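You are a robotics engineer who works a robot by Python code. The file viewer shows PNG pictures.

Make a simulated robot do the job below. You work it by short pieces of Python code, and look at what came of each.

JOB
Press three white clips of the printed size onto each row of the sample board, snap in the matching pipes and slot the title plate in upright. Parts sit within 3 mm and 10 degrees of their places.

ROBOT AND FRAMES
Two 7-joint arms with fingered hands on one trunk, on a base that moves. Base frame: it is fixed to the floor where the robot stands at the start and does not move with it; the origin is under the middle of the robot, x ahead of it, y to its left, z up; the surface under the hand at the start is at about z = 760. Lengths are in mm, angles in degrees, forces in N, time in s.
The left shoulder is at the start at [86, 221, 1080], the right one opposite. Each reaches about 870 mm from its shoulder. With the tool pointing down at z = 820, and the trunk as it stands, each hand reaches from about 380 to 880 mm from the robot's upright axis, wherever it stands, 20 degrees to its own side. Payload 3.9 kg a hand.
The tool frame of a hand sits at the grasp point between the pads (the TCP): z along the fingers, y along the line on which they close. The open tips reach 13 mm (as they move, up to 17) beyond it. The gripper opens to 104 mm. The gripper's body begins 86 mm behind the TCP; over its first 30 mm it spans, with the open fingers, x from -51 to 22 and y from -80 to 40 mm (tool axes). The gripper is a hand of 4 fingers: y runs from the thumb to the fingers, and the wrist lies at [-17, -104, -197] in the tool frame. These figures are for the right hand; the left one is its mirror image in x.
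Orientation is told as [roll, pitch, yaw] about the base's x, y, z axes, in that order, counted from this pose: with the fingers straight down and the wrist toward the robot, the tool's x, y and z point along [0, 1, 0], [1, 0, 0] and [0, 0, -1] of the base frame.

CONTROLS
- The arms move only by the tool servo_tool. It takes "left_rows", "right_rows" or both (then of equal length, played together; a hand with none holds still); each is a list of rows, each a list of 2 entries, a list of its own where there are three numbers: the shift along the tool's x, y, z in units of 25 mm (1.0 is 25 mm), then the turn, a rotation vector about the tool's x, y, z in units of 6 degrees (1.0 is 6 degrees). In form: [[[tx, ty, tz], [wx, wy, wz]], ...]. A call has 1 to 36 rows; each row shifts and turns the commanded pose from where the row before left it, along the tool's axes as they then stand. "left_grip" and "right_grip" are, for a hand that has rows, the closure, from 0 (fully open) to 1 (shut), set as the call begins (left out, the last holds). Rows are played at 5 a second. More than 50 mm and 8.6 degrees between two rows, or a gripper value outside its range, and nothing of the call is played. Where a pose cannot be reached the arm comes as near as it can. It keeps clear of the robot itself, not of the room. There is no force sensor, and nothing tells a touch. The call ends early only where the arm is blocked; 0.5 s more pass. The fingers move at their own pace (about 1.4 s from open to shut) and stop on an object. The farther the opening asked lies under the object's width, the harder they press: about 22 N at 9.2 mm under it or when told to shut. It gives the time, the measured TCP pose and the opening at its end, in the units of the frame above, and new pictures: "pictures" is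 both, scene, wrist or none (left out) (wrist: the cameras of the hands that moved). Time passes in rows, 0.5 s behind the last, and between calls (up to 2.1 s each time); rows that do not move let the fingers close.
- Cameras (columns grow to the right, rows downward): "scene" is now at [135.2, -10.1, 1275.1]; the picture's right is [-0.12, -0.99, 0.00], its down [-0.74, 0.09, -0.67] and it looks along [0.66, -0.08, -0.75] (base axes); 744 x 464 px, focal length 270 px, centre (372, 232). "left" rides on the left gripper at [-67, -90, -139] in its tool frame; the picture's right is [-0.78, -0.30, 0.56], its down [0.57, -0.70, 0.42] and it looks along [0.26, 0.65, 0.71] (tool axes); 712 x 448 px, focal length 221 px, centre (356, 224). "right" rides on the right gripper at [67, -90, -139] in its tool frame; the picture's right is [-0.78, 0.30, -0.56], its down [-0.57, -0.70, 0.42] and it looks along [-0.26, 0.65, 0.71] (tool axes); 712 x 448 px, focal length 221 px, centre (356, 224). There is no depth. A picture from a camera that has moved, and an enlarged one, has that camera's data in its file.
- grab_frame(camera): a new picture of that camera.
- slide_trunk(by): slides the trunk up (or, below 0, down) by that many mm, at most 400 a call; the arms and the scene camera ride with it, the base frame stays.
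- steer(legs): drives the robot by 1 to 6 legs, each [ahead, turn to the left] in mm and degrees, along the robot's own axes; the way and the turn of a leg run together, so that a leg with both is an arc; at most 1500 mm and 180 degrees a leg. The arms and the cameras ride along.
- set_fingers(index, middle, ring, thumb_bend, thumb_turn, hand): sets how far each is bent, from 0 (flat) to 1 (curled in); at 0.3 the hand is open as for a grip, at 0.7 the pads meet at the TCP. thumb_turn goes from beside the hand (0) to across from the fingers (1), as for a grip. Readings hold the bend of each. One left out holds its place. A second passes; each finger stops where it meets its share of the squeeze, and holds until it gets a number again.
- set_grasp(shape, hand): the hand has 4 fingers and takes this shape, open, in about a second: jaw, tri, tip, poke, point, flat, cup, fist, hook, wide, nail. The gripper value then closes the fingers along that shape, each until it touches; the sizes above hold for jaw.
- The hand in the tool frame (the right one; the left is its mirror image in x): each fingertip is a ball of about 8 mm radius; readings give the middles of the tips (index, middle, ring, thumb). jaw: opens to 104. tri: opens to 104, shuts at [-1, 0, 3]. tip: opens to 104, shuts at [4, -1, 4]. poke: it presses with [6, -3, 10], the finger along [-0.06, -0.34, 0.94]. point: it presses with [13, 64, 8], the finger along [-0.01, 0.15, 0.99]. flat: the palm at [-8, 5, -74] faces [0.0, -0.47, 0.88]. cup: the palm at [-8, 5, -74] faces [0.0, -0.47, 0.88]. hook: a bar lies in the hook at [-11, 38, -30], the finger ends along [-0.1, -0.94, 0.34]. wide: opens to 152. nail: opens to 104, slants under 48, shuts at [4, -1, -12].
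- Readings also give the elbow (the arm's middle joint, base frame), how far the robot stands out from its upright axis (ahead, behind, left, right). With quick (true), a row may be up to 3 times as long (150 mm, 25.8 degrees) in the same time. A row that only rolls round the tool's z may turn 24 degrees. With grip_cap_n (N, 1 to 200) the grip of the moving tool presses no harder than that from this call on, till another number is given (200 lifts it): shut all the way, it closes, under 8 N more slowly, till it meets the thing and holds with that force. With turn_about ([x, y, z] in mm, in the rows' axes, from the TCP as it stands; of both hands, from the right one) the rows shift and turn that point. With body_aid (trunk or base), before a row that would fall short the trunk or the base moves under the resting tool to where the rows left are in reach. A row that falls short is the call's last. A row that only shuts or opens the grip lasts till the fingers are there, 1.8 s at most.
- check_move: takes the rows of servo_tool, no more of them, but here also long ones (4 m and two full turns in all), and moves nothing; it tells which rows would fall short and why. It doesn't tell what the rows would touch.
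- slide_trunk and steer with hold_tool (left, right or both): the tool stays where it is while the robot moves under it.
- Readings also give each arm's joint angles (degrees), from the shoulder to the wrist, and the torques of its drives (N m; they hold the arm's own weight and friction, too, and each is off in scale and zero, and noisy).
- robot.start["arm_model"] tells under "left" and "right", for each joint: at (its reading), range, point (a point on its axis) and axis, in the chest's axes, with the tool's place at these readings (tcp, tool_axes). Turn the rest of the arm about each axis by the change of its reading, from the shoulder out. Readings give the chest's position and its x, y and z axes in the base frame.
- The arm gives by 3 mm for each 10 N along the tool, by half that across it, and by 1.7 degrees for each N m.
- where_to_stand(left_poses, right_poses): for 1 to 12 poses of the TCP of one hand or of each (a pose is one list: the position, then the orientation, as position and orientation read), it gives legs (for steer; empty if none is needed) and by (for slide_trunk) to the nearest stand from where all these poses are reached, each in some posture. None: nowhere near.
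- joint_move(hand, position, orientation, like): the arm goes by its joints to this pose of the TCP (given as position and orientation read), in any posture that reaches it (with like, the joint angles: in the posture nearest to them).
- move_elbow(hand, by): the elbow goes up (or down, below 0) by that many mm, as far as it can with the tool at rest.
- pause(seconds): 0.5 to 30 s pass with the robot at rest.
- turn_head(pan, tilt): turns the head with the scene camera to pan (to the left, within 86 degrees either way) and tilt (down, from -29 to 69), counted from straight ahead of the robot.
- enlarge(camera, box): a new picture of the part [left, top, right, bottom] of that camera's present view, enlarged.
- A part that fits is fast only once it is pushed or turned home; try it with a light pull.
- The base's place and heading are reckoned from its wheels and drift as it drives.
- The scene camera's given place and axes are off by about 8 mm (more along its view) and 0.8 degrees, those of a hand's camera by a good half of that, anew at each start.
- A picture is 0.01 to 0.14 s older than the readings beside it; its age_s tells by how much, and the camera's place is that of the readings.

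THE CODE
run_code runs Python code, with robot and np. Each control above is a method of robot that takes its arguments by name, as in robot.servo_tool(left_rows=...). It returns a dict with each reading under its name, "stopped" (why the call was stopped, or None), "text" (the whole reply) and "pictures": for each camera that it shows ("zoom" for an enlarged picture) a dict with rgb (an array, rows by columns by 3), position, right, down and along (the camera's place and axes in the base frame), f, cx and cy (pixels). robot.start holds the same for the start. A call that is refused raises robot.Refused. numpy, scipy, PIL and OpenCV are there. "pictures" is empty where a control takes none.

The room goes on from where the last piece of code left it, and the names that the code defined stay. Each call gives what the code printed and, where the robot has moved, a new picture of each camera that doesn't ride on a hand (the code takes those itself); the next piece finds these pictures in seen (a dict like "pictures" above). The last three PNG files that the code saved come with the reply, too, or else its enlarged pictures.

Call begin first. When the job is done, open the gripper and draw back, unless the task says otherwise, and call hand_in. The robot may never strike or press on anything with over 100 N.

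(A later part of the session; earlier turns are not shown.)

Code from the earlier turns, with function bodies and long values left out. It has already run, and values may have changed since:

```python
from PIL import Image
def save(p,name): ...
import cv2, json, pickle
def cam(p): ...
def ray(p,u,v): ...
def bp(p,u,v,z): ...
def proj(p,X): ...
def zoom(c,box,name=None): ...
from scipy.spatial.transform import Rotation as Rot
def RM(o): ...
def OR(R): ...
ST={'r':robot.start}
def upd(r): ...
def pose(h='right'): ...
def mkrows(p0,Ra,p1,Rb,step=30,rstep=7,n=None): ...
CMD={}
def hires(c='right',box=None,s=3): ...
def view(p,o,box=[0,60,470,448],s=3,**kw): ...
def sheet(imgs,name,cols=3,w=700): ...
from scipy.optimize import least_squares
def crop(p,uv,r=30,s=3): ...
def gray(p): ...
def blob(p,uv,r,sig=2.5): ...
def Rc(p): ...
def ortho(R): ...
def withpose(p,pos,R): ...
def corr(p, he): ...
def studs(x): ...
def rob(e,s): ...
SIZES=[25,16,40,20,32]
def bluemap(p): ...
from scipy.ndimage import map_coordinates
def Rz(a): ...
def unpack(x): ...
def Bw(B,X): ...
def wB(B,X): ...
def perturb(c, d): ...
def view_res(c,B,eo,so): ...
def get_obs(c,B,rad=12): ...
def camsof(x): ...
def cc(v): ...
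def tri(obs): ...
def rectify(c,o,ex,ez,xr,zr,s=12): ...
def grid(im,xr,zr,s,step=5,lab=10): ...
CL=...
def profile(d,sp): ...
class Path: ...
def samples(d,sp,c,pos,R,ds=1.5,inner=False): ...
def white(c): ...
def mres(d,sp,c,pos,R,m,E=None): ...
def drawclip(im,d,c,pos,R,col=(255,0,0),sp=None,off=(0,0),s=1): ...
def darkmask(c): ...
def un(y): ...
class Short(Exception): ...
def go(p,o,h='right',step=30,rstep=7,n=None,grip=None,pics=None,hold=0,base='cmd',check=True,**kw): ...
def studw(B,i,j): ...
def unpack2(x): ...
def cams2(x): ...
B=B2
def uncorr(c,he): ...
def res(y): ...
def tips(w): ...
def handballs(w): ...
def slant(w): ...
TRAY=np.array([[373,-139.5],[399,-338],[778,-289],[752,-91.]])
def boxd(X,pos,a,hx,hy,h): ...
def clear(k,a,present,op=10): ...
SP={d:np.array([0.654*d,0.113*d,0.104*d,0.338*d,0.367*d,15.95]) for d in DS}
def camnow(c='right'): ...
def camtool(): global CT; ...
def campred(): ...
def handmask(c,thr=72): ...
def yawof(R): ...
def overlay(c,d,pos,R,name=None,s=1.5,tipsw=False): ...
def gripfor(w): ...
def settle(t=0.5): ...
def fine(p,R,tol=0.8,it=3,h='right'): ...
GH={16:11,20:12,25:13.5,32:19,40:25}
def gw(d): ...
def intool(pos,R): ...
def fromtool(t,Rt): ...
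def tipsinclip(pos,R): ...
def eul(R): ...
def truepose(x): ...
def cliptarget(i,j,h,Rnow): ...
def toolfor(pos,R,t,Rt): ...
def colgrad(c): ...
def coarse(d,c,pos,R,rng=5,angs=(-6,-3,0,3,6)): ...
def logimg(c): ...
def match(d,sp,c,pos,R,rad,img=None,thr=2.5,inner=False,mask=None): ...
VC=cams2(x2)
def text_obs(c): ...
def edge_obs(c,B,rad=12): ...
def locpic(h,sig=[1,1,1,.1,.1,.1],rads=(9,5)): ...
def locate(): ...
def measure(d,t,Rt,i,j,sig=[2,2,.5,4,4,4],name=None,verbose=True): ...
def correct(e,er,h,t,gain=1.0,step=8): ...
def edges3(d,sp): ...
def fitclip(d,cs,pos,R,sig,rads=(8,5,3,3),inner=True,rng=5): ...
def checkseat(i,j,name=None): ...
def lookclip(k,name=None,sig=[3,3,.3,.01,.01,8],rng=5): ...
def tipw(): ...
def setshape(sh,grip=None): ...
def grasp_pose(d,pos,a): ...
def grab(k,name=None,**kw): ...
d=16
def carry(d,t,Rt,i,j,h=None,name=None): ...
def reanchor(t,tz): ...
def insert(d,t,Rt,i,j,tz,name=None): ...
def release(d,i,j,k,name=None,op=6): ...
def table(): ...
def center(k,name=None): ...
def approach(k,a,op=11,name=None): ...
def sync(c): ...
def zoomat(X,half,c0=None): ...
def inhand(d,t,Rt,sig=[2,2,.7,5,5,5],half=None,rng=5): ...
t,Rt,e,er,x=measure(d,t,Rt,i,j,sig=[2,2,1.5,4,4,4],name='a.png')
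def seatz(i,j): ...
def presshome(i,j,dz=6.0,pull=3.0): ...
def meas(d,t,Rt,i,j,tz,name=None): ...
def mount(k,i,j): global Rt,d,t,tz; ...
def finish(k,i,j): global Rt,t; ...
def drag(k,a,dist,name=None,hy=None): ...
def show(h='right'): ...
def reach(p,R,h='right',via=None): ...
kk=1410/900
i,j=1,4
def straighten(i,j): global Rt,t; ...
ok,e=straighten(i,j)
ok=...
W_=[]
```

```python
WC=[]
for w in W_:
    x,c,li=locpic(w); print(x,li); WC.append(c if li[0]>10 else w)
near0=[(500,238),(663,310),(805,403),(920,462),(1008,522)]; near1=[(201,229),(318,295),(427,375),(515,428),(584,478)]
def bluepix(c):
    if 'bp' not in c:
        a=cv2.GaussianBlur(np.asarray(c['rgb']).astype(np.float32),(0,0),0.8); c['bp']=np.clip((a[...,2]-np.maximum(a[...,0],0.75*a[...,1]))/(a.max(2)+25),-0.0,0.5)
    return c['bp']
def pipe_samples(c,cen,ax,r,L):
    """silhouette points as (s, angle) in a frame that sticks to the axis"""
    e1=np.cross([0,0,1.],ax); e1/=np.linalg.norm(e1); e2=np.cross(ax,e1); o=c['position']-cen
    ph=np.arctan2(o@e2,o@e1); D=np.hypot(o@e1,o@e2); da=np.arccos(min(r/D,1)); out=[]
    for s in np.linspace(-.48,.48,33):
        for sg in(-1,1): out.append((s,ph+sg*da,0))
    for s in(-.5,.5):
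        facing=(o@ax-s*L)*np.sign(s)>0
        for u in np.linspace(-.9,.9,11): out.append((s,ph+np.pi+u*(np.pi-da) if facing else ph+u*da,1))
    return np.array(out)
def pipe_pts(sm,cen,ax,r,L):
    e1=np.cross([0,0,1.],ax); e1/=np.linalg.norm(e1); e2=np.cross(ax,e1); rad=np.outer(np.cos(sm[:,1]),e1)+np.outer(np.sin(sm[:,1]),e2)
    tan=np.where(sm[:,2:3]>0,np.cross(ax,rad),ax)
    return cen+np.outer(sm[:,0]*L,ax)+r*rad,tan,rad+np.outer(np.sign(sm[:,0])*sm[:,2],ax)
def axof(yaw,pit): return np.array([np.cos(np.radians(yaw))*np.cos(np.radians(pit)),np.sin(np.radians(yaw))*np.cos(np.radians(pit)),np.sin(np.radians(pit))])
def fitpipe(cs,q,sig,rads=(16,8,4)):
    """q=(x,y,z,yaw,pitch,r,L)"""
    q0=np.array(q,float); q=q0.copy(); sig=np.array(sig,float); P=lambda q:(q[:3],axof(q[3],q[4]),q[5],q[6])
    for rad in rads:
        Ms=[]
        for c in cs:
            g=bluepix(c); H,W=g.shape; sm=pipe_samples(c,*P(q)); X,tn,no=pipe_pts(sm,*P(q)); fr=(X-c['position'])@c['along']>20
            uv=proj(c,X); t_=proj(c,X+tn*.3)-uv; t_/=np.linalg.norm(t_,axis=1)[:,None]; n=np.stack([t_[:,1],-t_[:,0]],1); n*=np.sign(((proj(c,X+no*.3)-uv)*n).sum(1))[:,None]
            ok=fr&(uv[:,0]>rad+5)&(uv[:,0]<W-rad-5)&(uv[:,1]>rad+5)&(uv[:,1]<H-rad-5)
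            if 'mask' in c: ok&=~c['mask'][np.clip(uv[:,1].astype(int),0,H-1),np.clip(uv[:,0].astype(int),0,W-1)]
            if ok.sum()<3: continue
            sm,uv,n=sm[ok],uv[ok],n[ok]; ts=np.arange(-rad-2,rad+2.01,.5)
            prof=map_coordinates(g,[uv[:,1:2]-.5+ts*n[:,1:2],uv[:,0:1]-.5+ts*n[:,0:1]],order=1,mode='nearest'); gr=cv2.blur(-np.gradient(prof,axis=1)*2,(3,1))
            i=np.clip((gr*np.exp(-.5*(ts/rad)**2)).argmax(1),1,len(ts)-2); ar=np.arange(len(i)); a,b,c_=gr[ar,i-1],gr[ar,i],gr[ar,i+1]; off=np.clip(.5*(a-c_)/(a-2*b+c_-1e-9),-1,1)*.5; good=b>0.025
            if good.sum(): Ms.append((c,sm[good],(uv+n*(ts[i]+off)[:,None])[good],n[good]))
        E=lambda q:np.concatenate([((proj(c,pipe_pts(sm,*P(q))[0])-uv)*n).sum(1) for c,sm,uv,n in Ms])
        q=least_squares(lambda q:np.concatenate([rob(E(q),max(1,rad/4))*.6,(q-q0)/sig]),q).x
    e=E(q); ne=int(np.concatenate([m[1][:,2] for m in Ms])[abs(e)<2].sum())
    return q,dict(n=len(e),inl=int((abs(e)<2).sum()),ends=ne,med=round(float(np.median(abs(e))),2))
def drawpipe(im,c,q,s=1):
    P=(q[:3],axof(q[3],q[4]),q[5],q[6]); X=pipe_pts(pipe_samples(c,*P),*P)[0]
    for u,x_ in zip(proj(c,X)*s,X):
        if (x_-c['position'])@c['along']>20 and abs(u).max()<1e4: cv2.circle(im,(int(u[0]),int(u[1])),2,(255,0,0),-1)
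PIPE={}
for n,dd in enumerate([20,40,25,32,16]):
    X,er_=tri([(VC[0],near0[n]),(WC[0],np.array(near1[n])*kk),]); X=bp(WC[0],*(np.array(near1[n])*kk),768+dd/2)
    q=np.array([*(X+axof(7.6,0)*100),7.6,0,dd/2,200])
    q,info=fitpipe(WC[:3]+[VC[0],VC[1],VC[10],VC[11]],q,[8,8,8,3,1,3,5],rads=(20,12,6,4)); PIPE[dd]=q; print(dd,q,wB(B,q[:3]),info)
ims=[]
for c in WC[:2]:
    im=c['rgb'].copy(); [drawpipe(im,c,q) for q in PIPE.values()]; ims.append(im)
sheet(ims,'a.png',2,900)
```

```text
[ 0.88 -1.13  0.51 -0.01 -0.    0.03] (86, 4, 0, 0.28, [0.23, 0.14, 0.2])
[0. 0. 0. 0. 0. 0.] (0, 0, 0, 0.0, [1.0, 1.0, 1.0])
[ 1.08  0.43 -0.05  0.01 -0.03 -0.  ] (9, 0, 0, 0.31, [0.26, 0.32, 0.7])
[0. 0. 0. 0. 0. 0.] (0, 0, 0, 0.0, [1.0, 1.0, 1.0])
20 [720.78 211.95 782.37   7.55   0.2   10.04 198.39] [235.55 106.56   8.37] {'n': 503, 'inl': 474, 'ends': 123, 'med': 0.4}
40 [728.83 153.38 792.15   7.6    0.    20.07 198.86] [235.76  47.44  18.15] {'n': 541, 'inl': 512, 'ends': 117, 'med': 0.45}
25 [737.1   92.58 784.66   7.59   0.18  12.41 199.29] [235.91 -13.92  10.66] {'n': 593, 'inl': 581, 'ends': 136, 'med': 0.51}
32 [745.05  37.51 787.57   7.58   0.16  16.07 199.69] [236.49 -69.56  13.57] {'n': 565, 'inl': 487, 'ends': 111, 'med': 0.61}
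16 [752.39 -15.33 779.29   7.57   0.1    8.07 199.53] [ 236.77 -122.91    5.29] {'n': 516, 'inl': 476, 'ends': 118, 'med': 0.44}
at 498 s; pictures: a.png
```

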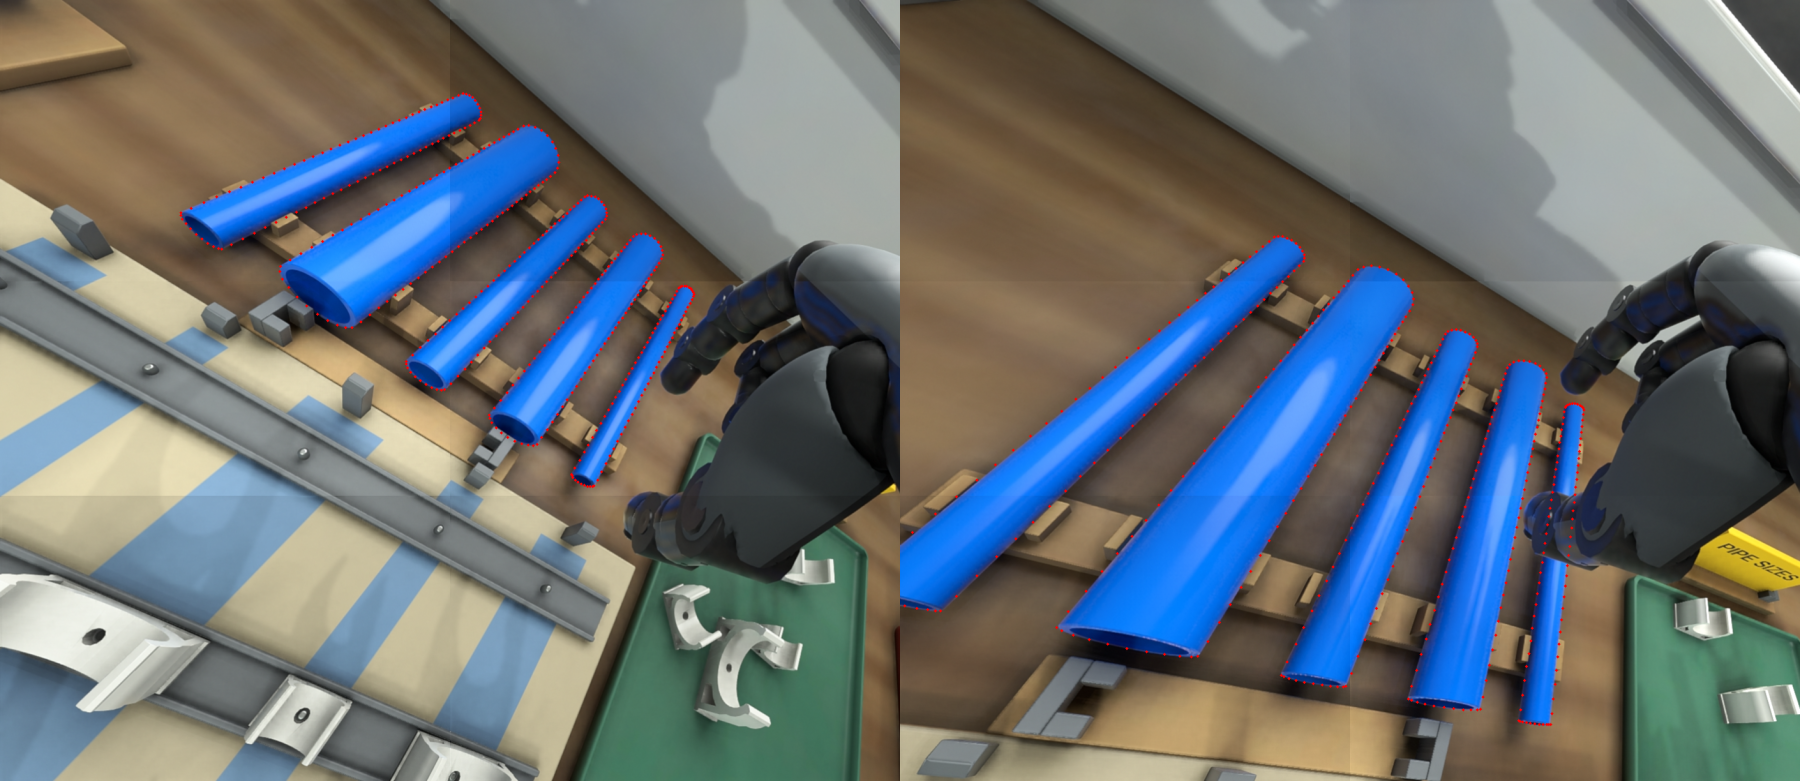

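```python
def checkseat(i,j,name=None):
    d=SIZES[j]; x,hc,li=locate(); tp,tR=cliptarget(i,j,0,Rz(90)); c=perturb(zoomat(tp+[0,0,d*.5],max(30,d)),x)
    pos,R,info=fitclip(d,c,tp,tR,[.1,.1,2,1,1,2],rng=0); e=(pos-tp)@B['R']; er=Rot.from_matrix(R@tR.T).as_rotvec(degrees=True)@B['R']
    print('seat',(i,j),e,er,info,li); return overlay(c,d,pos,R,name),e
go([560,-220,890],[0,0,50])
if drag(1,CL[1][3],-24,'c.png',hy=65):
    setshape('tip',gripfor(28))
    if approach(1,CL[1][3],name='c.png'): show(); print(mount(1,2,1))
```

```text
clip 1 [ 403.68 -172.58  766.7 ] -11.3 {'tot': 218, 'inl': 189, 'med': 0.35}
clip 1 [ 404.08 -173.87  766.72] -11.3 {'tot': 176, 'inl': 162, 'med': 0.44}
  in [ 0.61 -1.43  0.14]
clip 1 [ 403.27 -172.72  766.76] -11.4 {'tot': 142, 'inl': 130, 'med': 0.34}
   [ 410.46 -175.07  765.76] [  0.02   0.21 -10.36] {'tot': 145, 'inl': 129, 'med': 0.37} [ 1.21  0.88 14.25]
   [ 419.62 -176.    766.39] [-0.09  0.37 -9.72] {'tot': 144, 'inl': 134, 'med': 0.29} [ 0.85  0.3  14.59]
   [ 427.92 -178.4   765.34] [-0.19  0.39 -8.7 ] {'tot': 142, 'inl': 133, 'med': 0.26} [ 0.58 -0.7  14.63]
clip 1 [ 427.93 -177.32  766.81] -8.8 {'tot': 211, 'inl': 189, 'med': 0.33}
clear (np.float64(12.2), 'rim')
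clip 1 [ 426.2  -177.6   766.49] -8.8 {'tot': 284, 'inl': 256, 'med': 0.37}
clip 1 [ 426.4  -177.15  766.57] -8.8 {'tot': 276, 'inl': 243, 'med': 0.31}
clip 1 [ 426.33 -177.36  766.82] -8.8 {'tot': 264, 'inl': 230, 'med': 0.28}
clip 1 [ 425.72 -176.85  766.95] -8.9 {'tot': 243, 'inl': 220, 'med': 0.37}
  err [ 0.66  0.   -0.87]
t 525.2 right [ 424.4 -180.8  782.2] [ -0.3  -0.2 -22.9] w 29.3 q [30.2, 63.4, -81.9, 126.9, 2.4, -80.3, 112.2] elb [196.9, -460.5, 1084.4]
w 13.5 [8.1, 11.6, 4.2] [-2.9, -14.9, 2.1]
closed [ 1.97 -1.35 15.25] [-0.67  0.85  1.52] {'tot': 235, 'inl': 170, 'med': 0.32}
lifted [ 3.59 -1.85 15.21] [-0.16  0.98 -5.48] {'tot': 209, 'inl': 162, 'med': 0.23} w 13.5 [[14.0, 0.3, 11.3], [-14.6, 1.2, 13.0]]
t 536.1 right [572.6 149.6 815. ] [ 0.1 -1.1 80.3] w 13.6 q [70.2, 17.2, -82.8, 68.9, 89.8, -37.1, -22.1] elb [364.2, -217.8, 1128.7]
clip-stud [-0.32 -2.5  22.64] rot [-0.38  0.58 -1.27] | t [ 3.75 -2.08 15.34] {'tot': 221, 'inl': 155, 'med': 0.22} (85, 4, 0, 0.33, [0.16, 0.07, 0.11]) [1.5  0.8  0.23]
tz 15.09 15.19 15.47 14.99
clip-stud [-0.45 -2.59 22.87] rot [-0.35  0.58 -1.28] | t [ 3.84 -2.21 15.1 ] {'tot': 177, 'inl': 147, 'med': 0.23} (85, 4, 0, 0.33, [0.16, 0.07, 0.11]) [1.49 0.8  0.22]
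clip-stud [-0.44  0.2   7.43] rot [-0.51  0.74 -0.41] | t [ 3.86 -2.23 15.06] {'tot': 153, 'inl': 133, 'med': 0.24} (80, 4, 0, 0.26, [0.15, 0.06, 0.1]) [ 0.44  0.32 -0.07]
clip-stud [-0.27  0.33  4.06] rot [-0.51  0.96 -0.45] | t [ 3.9  -2.26 15.08] {'tot': 177, 'inl': 143, 'med': 0.23} (81, 4, 0, 0.34, [0.14, 0.06, 0.1]) [ 0.4  -0.19  0.23]
clip-stud [-0.24  0.06  0.36] rot [ 0.41 -0.08 -0.36] | t [ 3.74 -1.98 15.09] {'tot': 180, 'inl': 116, 'med': 0.43} (81, 4, 0, 0.41, [0.14, 0.06, 0.09]) [-0.55 -0.29 -0.23]
  before [-0.    0.19 -0.03] 791.5 1.7 [18.96, 2.39, 6.42]
  pressed [-0.17  0.2  -0.26] 790.8 -3.9 [15.72, 1.73, 4.27]
  pulled [-0.28  0.23 -0.14] 792.1 3.7 [21.95, 3.26, 8.56] {'tot': 179, 'inl': 128, 'med': 0.36}
fast True
seat (2, 1) [-0.21  0.11 -0.29] [-0.25  0.01 -0.59] {'tot': 287, 'inl': 207, 'med': 0.42} (92, 3, 0, 0.18, [0.18, 0.1, 0.13])
True
at 546 s; pictures: scene, c.png, a.png, b.png
```

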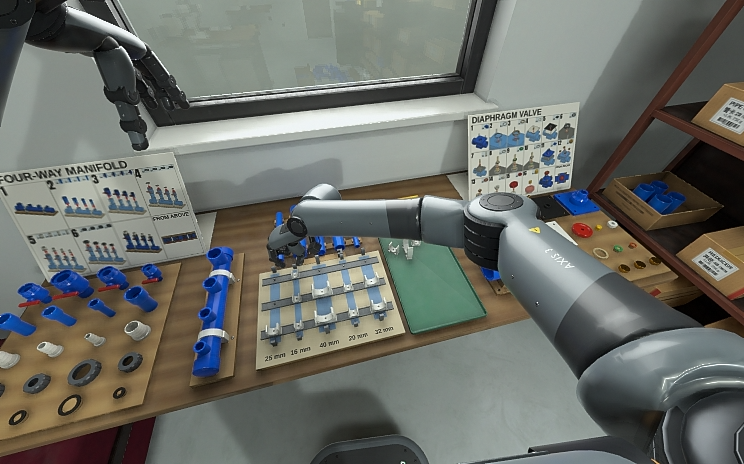

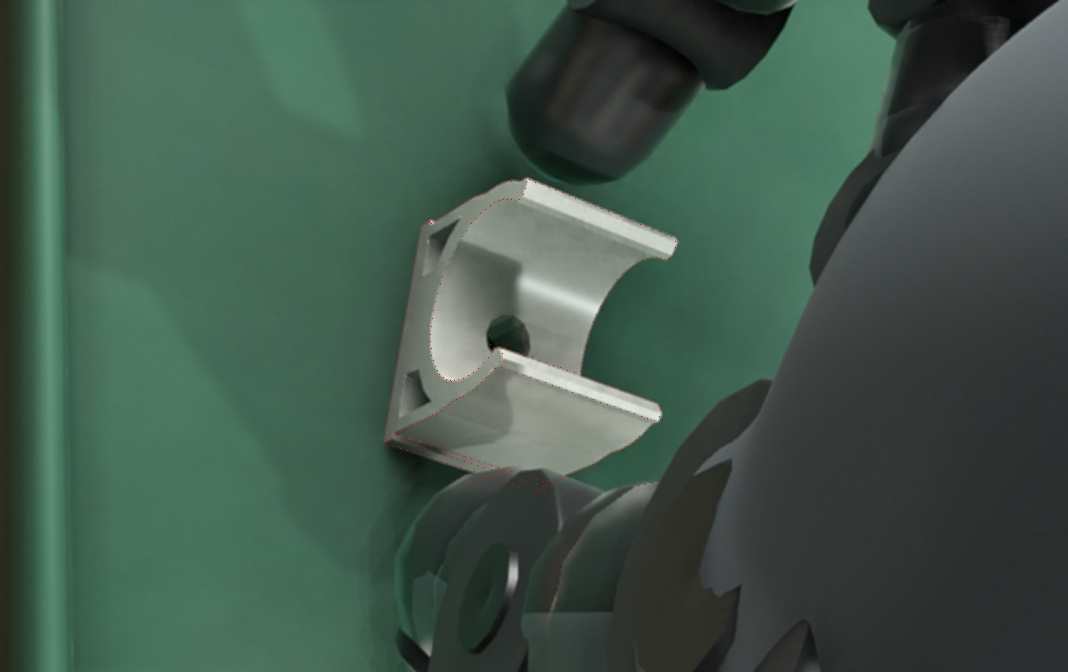

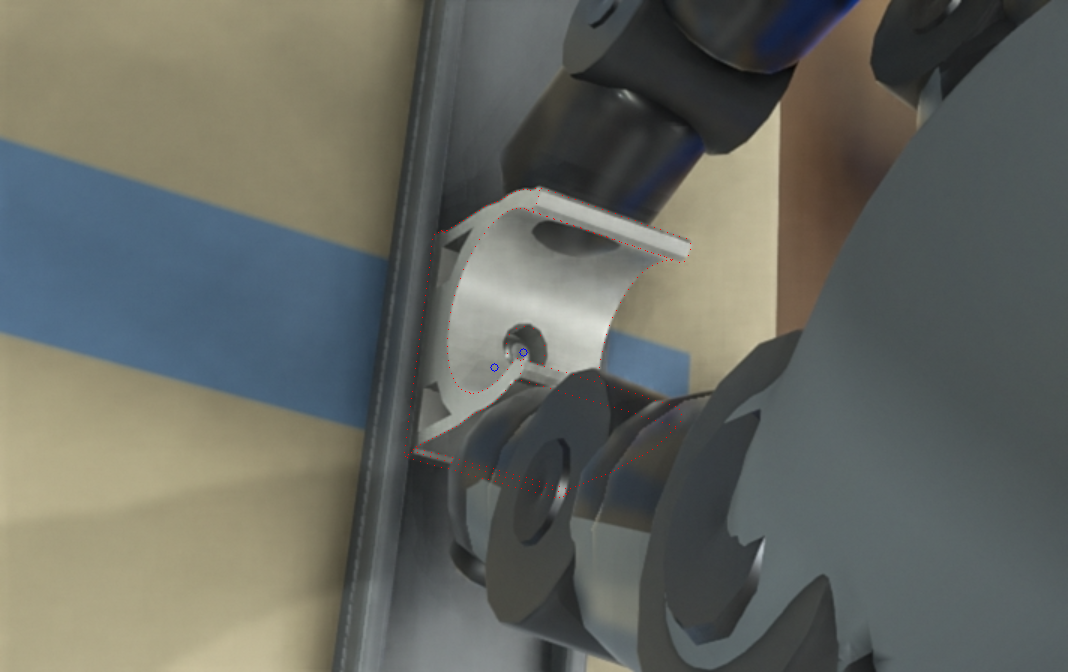

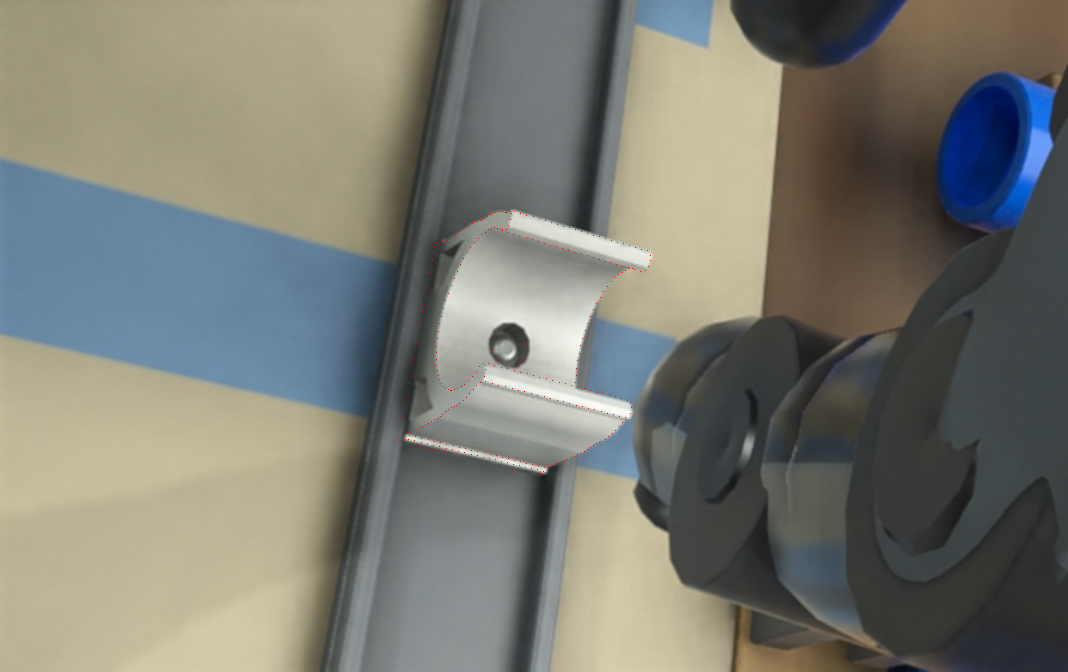

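```python
go(CMD['right'][0]+[0,0,60],CMD['right'][1])
c=VC[8]
for z in (150,250,350): print('col base',bp(c,68,497,z),'base front',bp(c,345,420,z))
print('table edge',bp(c,362,0,762),bp(c,316,1160,762))
print(tri([(VC[8],(68,497)),(VC[7],((838-600)*2.35,275*2.35))]))
r=upd(robot.turn_head(pan=0,tilt=69)); print(r['stands out'])
print(robot.where_to_stand(right_poses=[[745,-154,785,0,0,85],[709,-206,790,0,0,102],[721,212,786,0,0,97],[752,-15,783,0,0,97],[490,200,800,0,0,97],[520,-58,800,0,0,97]])['text'])
```

```text
col base [-114.63  123.4   150.  ] base front [ 50.84 218.77 150.  ]
col base [-52.37 113.34 250.  ] base front [ 94.71 198.11 250.  ]
col base [  9.89 103.27 350.  ] base front [138.59 177.45 350.  ]
table edge [298.5  244.76 762.  ] [ 348.75 -120.97  762.  ]
(array([-105.17,  121.14,  166.35]), [1.6, 0.9])
[623.0, 235.0, 507.0, 305.0]
legs: [[0.0, 14.0], [309.2, 0.0], [0.0, -14.0]]
by: 0.0
at 548 s; pictures: scene
```

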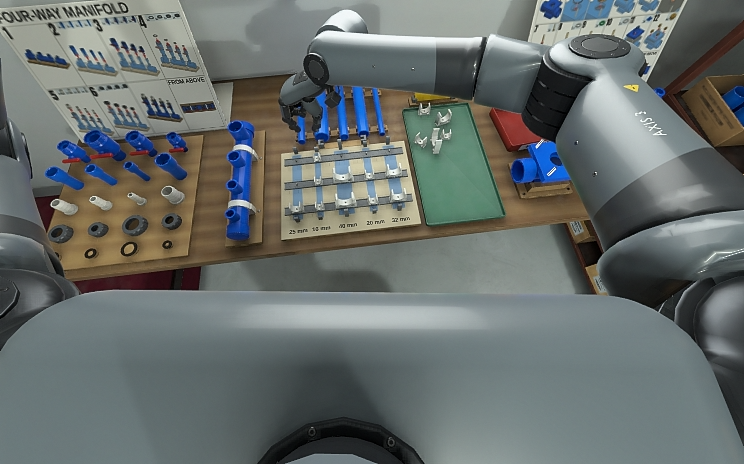

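```python
go([520,-100,980],[0,0,70]); settle()
r0=ST['r']; print(r0['robot x, y, heading'])
r=upd(robot.steer(legs=[[0,14],[135,0],[0,-6.4]])); show(); print(r['robot x, y, heading'],r['stands out'])
CMD['right']=pose()
r=upd(robot.turn_head(pan=-5,tilt=62))
```

```text
[-1.3, 2.9, 0.0]
t 554.3 right [661.6  -5.5 979.1] [ 0.   0.2 77.1] w 24.1 q [69.8, 75.5, -74.2, 121.6, 96.2, -42.8, -12.8] elb [448.0, -385.8, 1248.8]
[133.9, 30.2, 7.5] [611.0, 241.0, 508.0, 526.0]
at 555 s; pictures: scene
```

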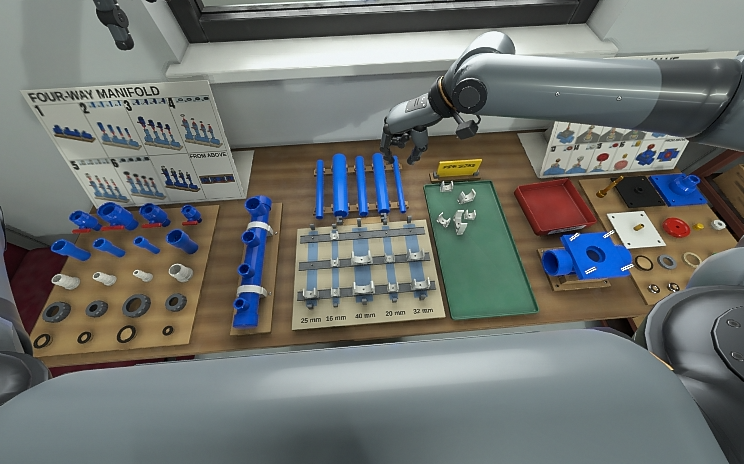

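```python
xs=[]
for p,o in [([560,60,900],[0,0,90]),([540,120,900],[0,0,60]),([560,0,890],[0,0,97]),([520,100,890],[0,0,100])]:
    h=cc(view(p,o,box=[60,100,470,448],s=2))
    if not xs:
        x,c,li=locpic(h,sig=[8,8,1,.1,.1,1],rads=(24,14,8,5))
    else:
        # start from the previous correction
        h0=h; h=perturb(h0,np.array([*(dT[0]@(h0['position']+h0['along']*178)+dT[1]-(h0['position']+h0['along']*178)),0,0,yawof(dT[0])])); x,c,li=locpic(h,sig=[3,3,1,.1,.1,.3],rads=(12,8,5)); h=h0
    Rd=Rc(c)@Rc(h).T; Rd=Rz(yawof(Rd)); dT=(Rd,c['position']-Rd@h['position']); xs.append(dT)
    print(li,yawof(Rd),Rd.T@(B['o']-dT[1])-B['o'])
im=c['rgb'].copy()
for o in edge_obs(c,B,5): cv2.circle(im,tuple(np.int32(o[3])),2,(255,0,0),-1)
for key in B['st']: cv2.circle(im,tuple(np.int32(proj(c,studw(B,*key)))),4,(0,255,0),1)
Image.fromarray(im).save('a.png')
```

```text
t 558.0 right [559.8  57.7 899.7] [ 0.   0.1 89.8] w 24.1 q [62.7, 65.8, -81.7, 130.0, 74.6, -38.1, -5.2] elb [466.8, -364.3, 1198.5]
(185, 5, 6, 0.18, [0.16, 0.11, 0.09]) 0.1869859457648248 [ 2.9  -2.28 -0.03]
t 560.5 right [541.3 118.8 899. ] [-0.2 -0.3 59.9] w 24.1 q [50.7, 51.5, -78.5, 131.7, 31.0, -56.7, 47.2] elb [469.7, -328.5, 1118.2]
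(142, 4, 0, 0.18, [0.22, 0.17, 0.11]) 0.28056553157065395 [ 2.5  -2.84 -0.3 ]
t 563.2 right [560.5  -1.4 889.1] [ 0.   0.1 97.1] w 24.1 q [62.6, 74.3, -82.0, 130.0, 92.6, -37.4, -29.7] elb [440.4, -392.5, 1219.8]
(184, 3, 8, 0.22, [0.14, 0.08, 0.1]) 0.3058638226106188 [ 2.26 -2.81  0.07]
t 565.5 right [523.   98.  889.4] [ 0.  -0.2 99.8] w 24.1 q [64.0, 57.8, -83.7, 128.7, 75.2, -39.7, -9.8] elb [488.0, -335.8, 1181.6]
(156, 4, 6, 0.21, [0.16, 0.12, 0.08]) 0.26563258899380476 [ 3.22 -2.97  0.2 ]
at 565 s; pictures: scene, a.png
```

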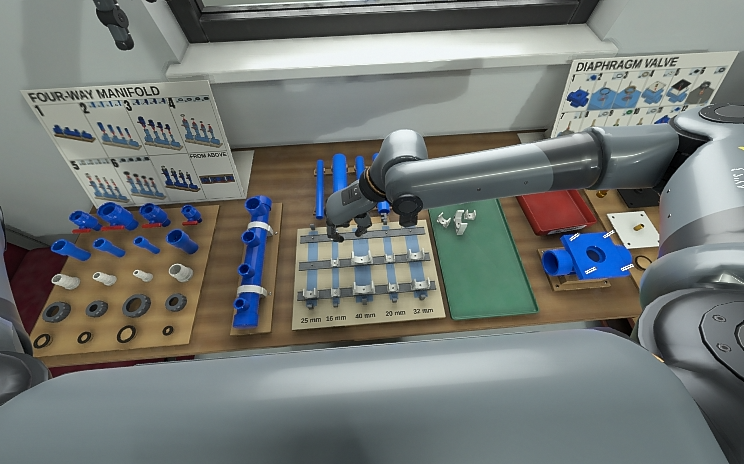

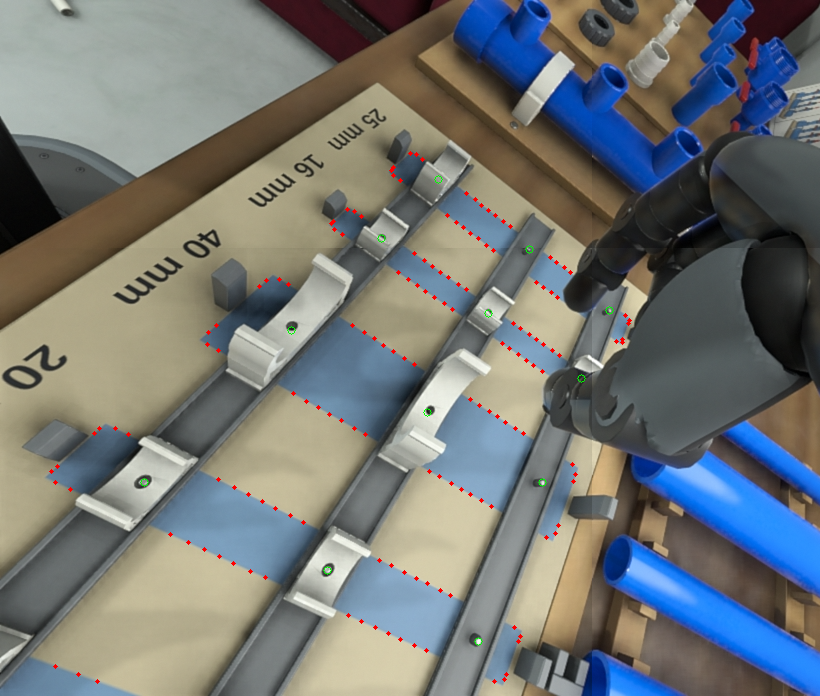

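```python
import copy
Bold=copy.deepcopy(B)
def shiftmap(do,dyaw):
    global TRAY
    o=B['o'].copy(); Rr=Rz(dyaw); f=lambda X:o+do+Rr@(np.array(X,float)-o)
    for k in CL:
        X=f([CL[k][1],CL[k][2],0]); CL[k]=[CL[k][0],X[0],X[1],CL[k][3]+dyaw]
    for q in PIPE.values(): q[:3]=f(q[:3]); q[3]+=dyaw
    TRAY=np.array([f([*p,0])[:2] for p in TRAY])
    B['o']=o+do; B['yaw']+=dyaw; B['R']=Rz(B['yaw'])
shiftmap(np.array([2.7,-2.7,0]),-0.27)
go([600,-80,900],[0,0,90])
o=list(CL[12]); CL[12]=[20,o[1],o[2]-36,o[3]]; print(clear(12,o[3],list(CL),8)); CL[12]=o
if drag(12,CL[12][3],40,'c.png',hy=85):
    setshape('tip',gripfor(33))
    if approach(12,CL[12][3],name='c.png'): show(); print(mount(12,2,3))
```

```text
(np.float64(7.4), 13)
clip 12 [ 655.22 -215.21  766.55] 89.5 {'tot': 233, 'inl': 211, 'med': 0.29}
clip 12 [ 654.89 -215.16  766.8 ] 89.5 {'tot': 175, 'inl': 161, 'med': 0.12}
clip 12 [ 654.92 -215.14  766.85] 89.5 {'tot': 196, 'inl': 169, 'med': 0.16}
clip 12 [ 655.54 -214.22  766.85] 89.5 {'tot': 226, 'inl': 176, 'med': 0.17}
  in [0.18 0.03 0.37]
clip 12 [ 654.96 -214.1   766.79] 89.5 {'tot': 162, 'inl': 144, 'med': 0.19}
   [ 656.37 -220.64  765.88] [ 0.14  0.22 89.67] {'tot': 152, 'inl': 138, 'med': 0.16} [-1.92 -0.56 15.  ]
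   [ 654.78 -229.52  767.76] [-0.02  0.13 88.98] {'tot': 150, 'inl': 135, 'med': 0.13} [-1.46  0.01 15.47]
   [ 655.38 -237.09  767.18] [ 0.08  0.1  89.41] {'tot': 169, 'inl': 150, 'med': 0.13} [-1.7  -0.54 15.47]
   [ 654.92 -244.22  766.6 ] [ 0.07  0.13 88.77] {'tot': 150, 'inl': 140, 'med': 0.12} [-1.91  0.13 15.35]
   [ 655.95 -252.98  765.36] [ 0.08  0.38 89.86] {'tot': 151, 'inl': 132, 'med': 0.16} [-2.4   0.13 14.51]
clip 12 [ 654.54 -252.61  766.68] 89.8 {'tot': 264, 'inl': 247, 'med': 0.19}
clear (np.float64(7.9), 13)
clip 12 [ 654.53 -252.71  767.  ] 89.8 {'tot': 303, 'inl': 254, 'med': 0.31}
clip 12 [ 655.19 -252.61  766.37] 89.8 {'tot': 307, 'inl': 252, 'med': 0.29}
clip 12 [ 655.13 -253.17  766.82] 89.9 {'tot': 255, 'inl': 210, 'med': 0.33}
  err [ 1.47  0.98 -1.86]
clip 12 [ 654.61 -252.9   766.21] 89.7 {'tot': 244, 'inl': 190, 'med': 0.48}
  err [-0.46  0.16  0.7 ]
t 595.5 right [ 659.  -252.4  781.6] [-0.3  0.1 77.1] w 34.0 q [35.7, 80.9, -64.0, 95.3, 123.1, -41.0, -73.3] elb [375.3, -433.8, 1184.3]
w 19.0 [8.4, 14.6, 3.4] [-3.1, -18.0, 2.2]
closed [ 2.04 -1.28 15.16] [-0.96  0.47 98.89] {'tot': 219, 'inl': 165, 'med': 0.41}
lifted [ 3.63 -1.28 15.64] [-0.22 -0.49 92.97] {'tot': 296, 'inl': 190, 'med': 0.4} w 19.2 [[16.7, 0.3, 12.1], [-16.1, 0.8, 14.0]]
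t 604.9 right [594.4  11.7 814.8] [-0.4  0.5 81.6] w 19.0 q [42.3, 62.6, -72.5, 119.6, 65.2, -37.5, -9.7] elb [432.4, -381.9, 1127.6]
clip-stud [ 1.38 -2.35 21.49] rot [-0.42  0.13 -0.11] | t [ 3.45 -1.31 15.91] {'tot': 210, 'inl': 173, 'med': 0.37} (92, 3, 0, 0.32, [0.15, 0.06, 0.11]) [-0.04 -0.47  0.1 ]
tz 14.53 16.35 16.22 15.34
clip-stud [ 1.21 -2.5  21.86] rot [-0.39  0.07 -0.16] | t [ 3.58 -1.51 15.53] {'tot': 210, 'inl': 180, 'med': 0.37} (93, 3, 0, 0.32, [0.15, 0.06, 0.11]) [-0.04 -0.47  0.1 ]
clip-stud [-0.53 -0.21  9.76] rot [-0.5   0.32 -0.25] | t [ 3.62 -1.54 15.55] {'tot': 213, 'inl': 173, 'med': 0.35} (89, 2, 0, 0.25, [0.14, 0.05, 0.1]) [ 0.82 -1.37  0.87]
clip-stud [-1.44 -0.12  7.59] rot [-0.16  0.51 -3.03] | t [ 4.52 -1.71 15.53] {'tot': 205, 'inl': 166, 'med': 0.44} (89, 3, 0, 0.38, [0.14, 0.05, 0.1]) [ 0.85 -0.14  0.56]
clip-stud [ 0.9  -0.56  7.93] rot [-0.25  0.33  0.46] | t [ 3.95 -1.63 15.49] {'tot': 175, 'inl': 147, 'med': 0.47} (87, 2, 0, 0.27, [0.14, 0.05, 0.1]) [-0.56 -1.41  0.86]
clip-stud [-0.16 -0.24  9.44] rot [-0.37  0.27  0.67] | t [ 3.84 -1.58 15.54] {'tot': 192, 'inl': 164, 'med': 0.39} (88, 2, 0, 0.17, [0.14, 0.05, 0.1]) [ 0.27 -0.37 -0.24]
clip-stud [-0.72 -0.13  3.95] rot [-0.32  1.87  0.63] | t [ 4.36 -1.75 15.51] {'tot': 193, 'inl': 164, 'med': 0.49} (87, 2, 0, 0.28, [0.13, 0.05, 0.1]) [-1.15 -0.64  0.89]
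clip-stud [-0.7  -0.02  1.22] rot [-0.32  1.25  0.62] | t [ 4.17 -1.95 15.43] {'tot': 176, 'inl': 133, 'med': 0.44} (85, 2, 0, 0.18, [0.13, 0.05, 0.09]) [ 0.69 -0.35 -0.17]
  before [-0.38  0.22  0.72] 792.6 0.4 [13.06, 3.32, 7.14]
  pressed [-0.21  0.31 -0.29] 791.6 -5.2 [10.59, 3.58, 4.57]
  pulled [-0.2   0.25 -0.37] 792.7 2.8 [14.59, 3.25, 8.94] {'tot': 187, 'inl': 134, 'med': 0.4}
fast True
seat (2, 3) [-0.17  0.04 -0.24] [-0.16 -0.03  0.67] {'tot': 307, 'inl': 204, 'med': 0.39} (120, 2, 0, 0.19, [0.16, 0.06, 0.12])
True
at 617 s; pictures: scene, c.png, a.png, b.png
```

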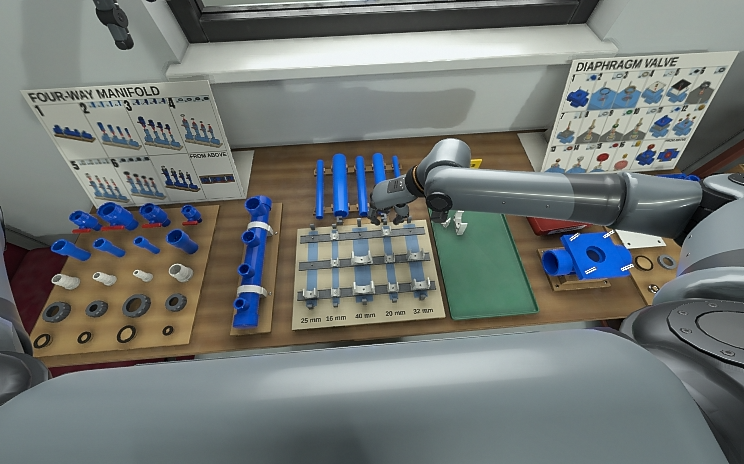

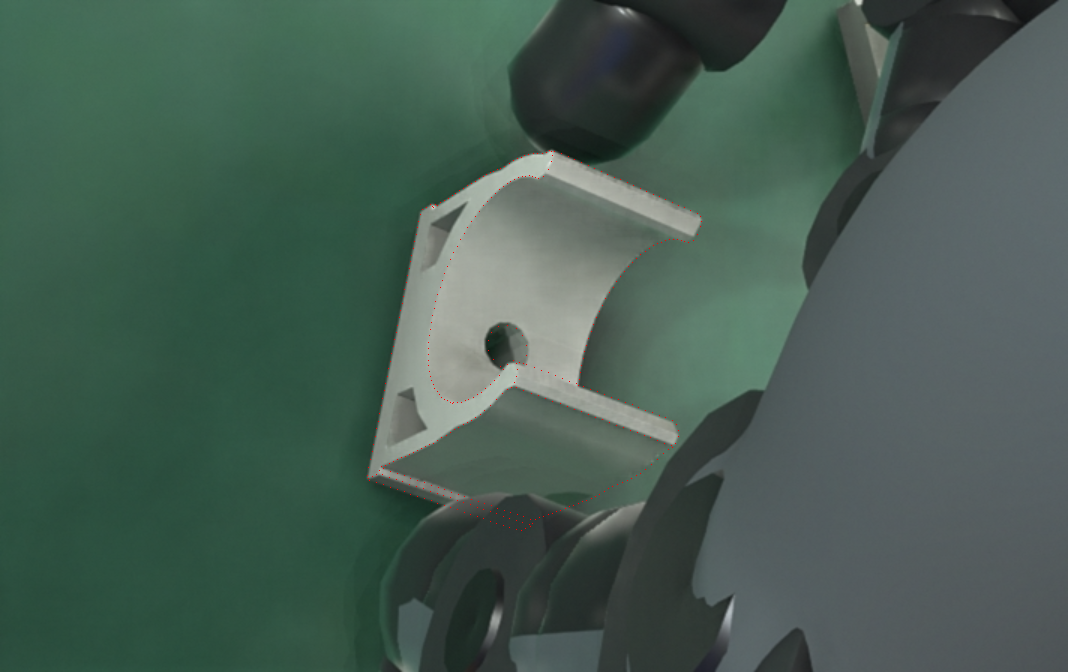

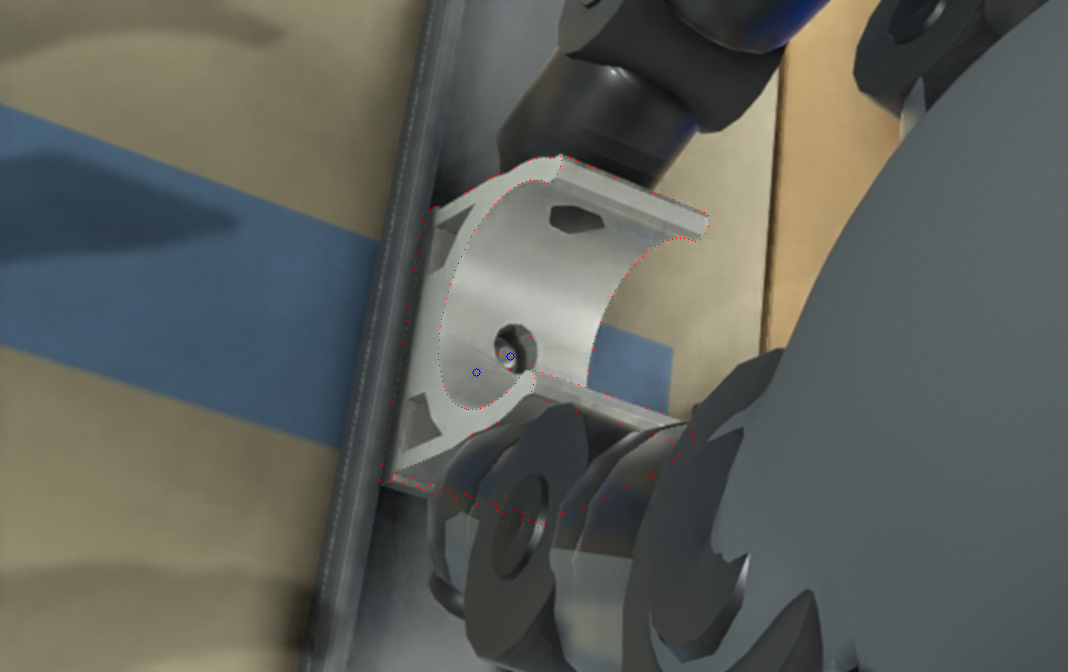

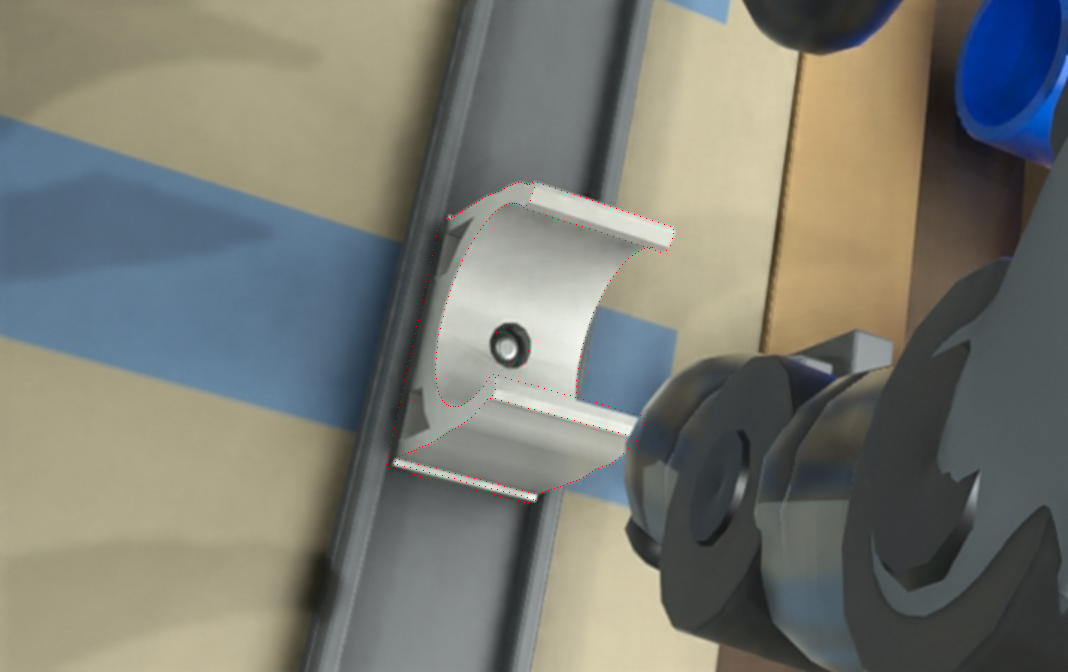

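```python
for key in B['tgt']: B['tgt'][key][0]-=0.25
if approach(9,CL[9][3],name='c.png'): show(); print(mount(9,2,2))
```

```text
clear (np.float64(22.6), 13)
clip 9 [ 623.21 -180.17  766.79] 5.7 {'tot': 468, 'inl': 389, 'med': 0.46}
clip 9 [ 622.06 -180.35  766.34] 5.5 {'tot': 469, 'inl': 391, 'med': 0.59}
clip 9 [ 623.87 -180.95  766.81] 5.7 {'tot': 445, 'inl': 378, 'med': 0.56}
clip 9 [ 623.85 -179.6   766.34] 5.7 {'tot': 368, 'inl': 301, 'med': 0.51}
  err [0.   0.27 0.19]
t 625.3 right [ 624.7 -184.5  795.1] [-0.2  0.  -2.6] w 56.3 q [7.5, 74.4, -52.7, 124.6, 7.0, -55.7, 85.5] elb [308.6, -443.5, 1116.2]
w 41.1 [9.1, 29.2, 3.9] [-2.5, -29.8, 2.9]
closed [ 3.68 -1.07 28.81] [-0.68 -0.21  8.51] {'tot': 400, 'inl': 313, 'med': 0.49}
lifted [ 4.52 -0.84 29.2 ] [-0.22 -0.07  7.11] {'tot': 345, 'inl': 308, 'med': 0.5} w 39.8 [[30.0, -0.9, 25.3], [-29.5, -0.5, 26.5]]
t 634.8 right [583.2  83.3 826.8] [-0.1  0.2 87.3] w 39.7 q [47.5, 52.5, -72.9, 117.0, 65.1, -43.2, -8.2] elb [458.4, -335.0, 1105.8]
clip-stud [ 0.1  -0.06 21.55] rot [-0.63  0.08 -0.37] | t [ 4.45 -0.9  29.42] {'tot': 385, 'inl': 323, 'med': 0.37} (101, 2, 0, 0.38, [0.17, 0.07, 0.13]) [-0.37 -0.08 -1.35]
tz 28.04 29.82 29.56 28.79
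clip-stud [-0.03 -0.17 21.89] rot [-0.52  0.03 -0.42] | t [ 4.55 -1.03 29.1 ] {'tot': 384, 'inl': 323, 'med': 0.37} (101, 2, 0, 0.37, [0.17, 0.07, 0.13]) [-0.38 -0.08 -1.34]
clip-stud [ 0.19  0.09 11.42] rot [-0.59  0.24 -0.43] | t [ 4.59 -1.08 29.12] {'tot': 351, 'inl': 294, 'med': 0.42} (97, 1, 0, 0.19, [0.16, 0.06, 0.12]) [0.79 0.31 0.92]
clip-stud [-0.47 -0.64  5.26] rot [-0.66  1.12 -0.63] | t [ 5.15 -1.16 29.12] {'tot': 340, 'inl': 295, 'med': 0.4} (95, 2, 0, 0.38, [0.15, 0.06, 0.12]) [-0.06 -0.64 -0.19]
clip-stud [-0.54 -0.44  1.56] rot [-0.41  2.22 -0.82] | t [ 5.85 -1.15 29.15] {'tot': 343, 'inl': 288, 'med': 0.54} (92, 2, 0, 0.33, [0.15, 0.06, 0.11]) [ 1.06 -0.31  0.94]
  before [-0.37 -0.3   1.17] 806.7 1.4 [13.92, 3.77, 7.67]
  pressed [-0.2  -0.05  0.3 ] 805.6 -4.6 [11.86, 3.35, 5.23]
  pulled [-0.12 -0.03  0.23] 806.7 3.7 [16.54, 3.99, 10.58] {'tot': 340, 'inl': 245, 'med': 0.51}
fast True
seat (2, 2) [-0.14  0.    0.22] [-0.16 -0.13 -0.61] {'tot': 463, 'inl': 365, 'med': 0.47} (119, 2, 0, 0.19, [0.18, 0.09, 0.14])
True
at 644 s; pictures: scene, c.png, a.png, b.png
```

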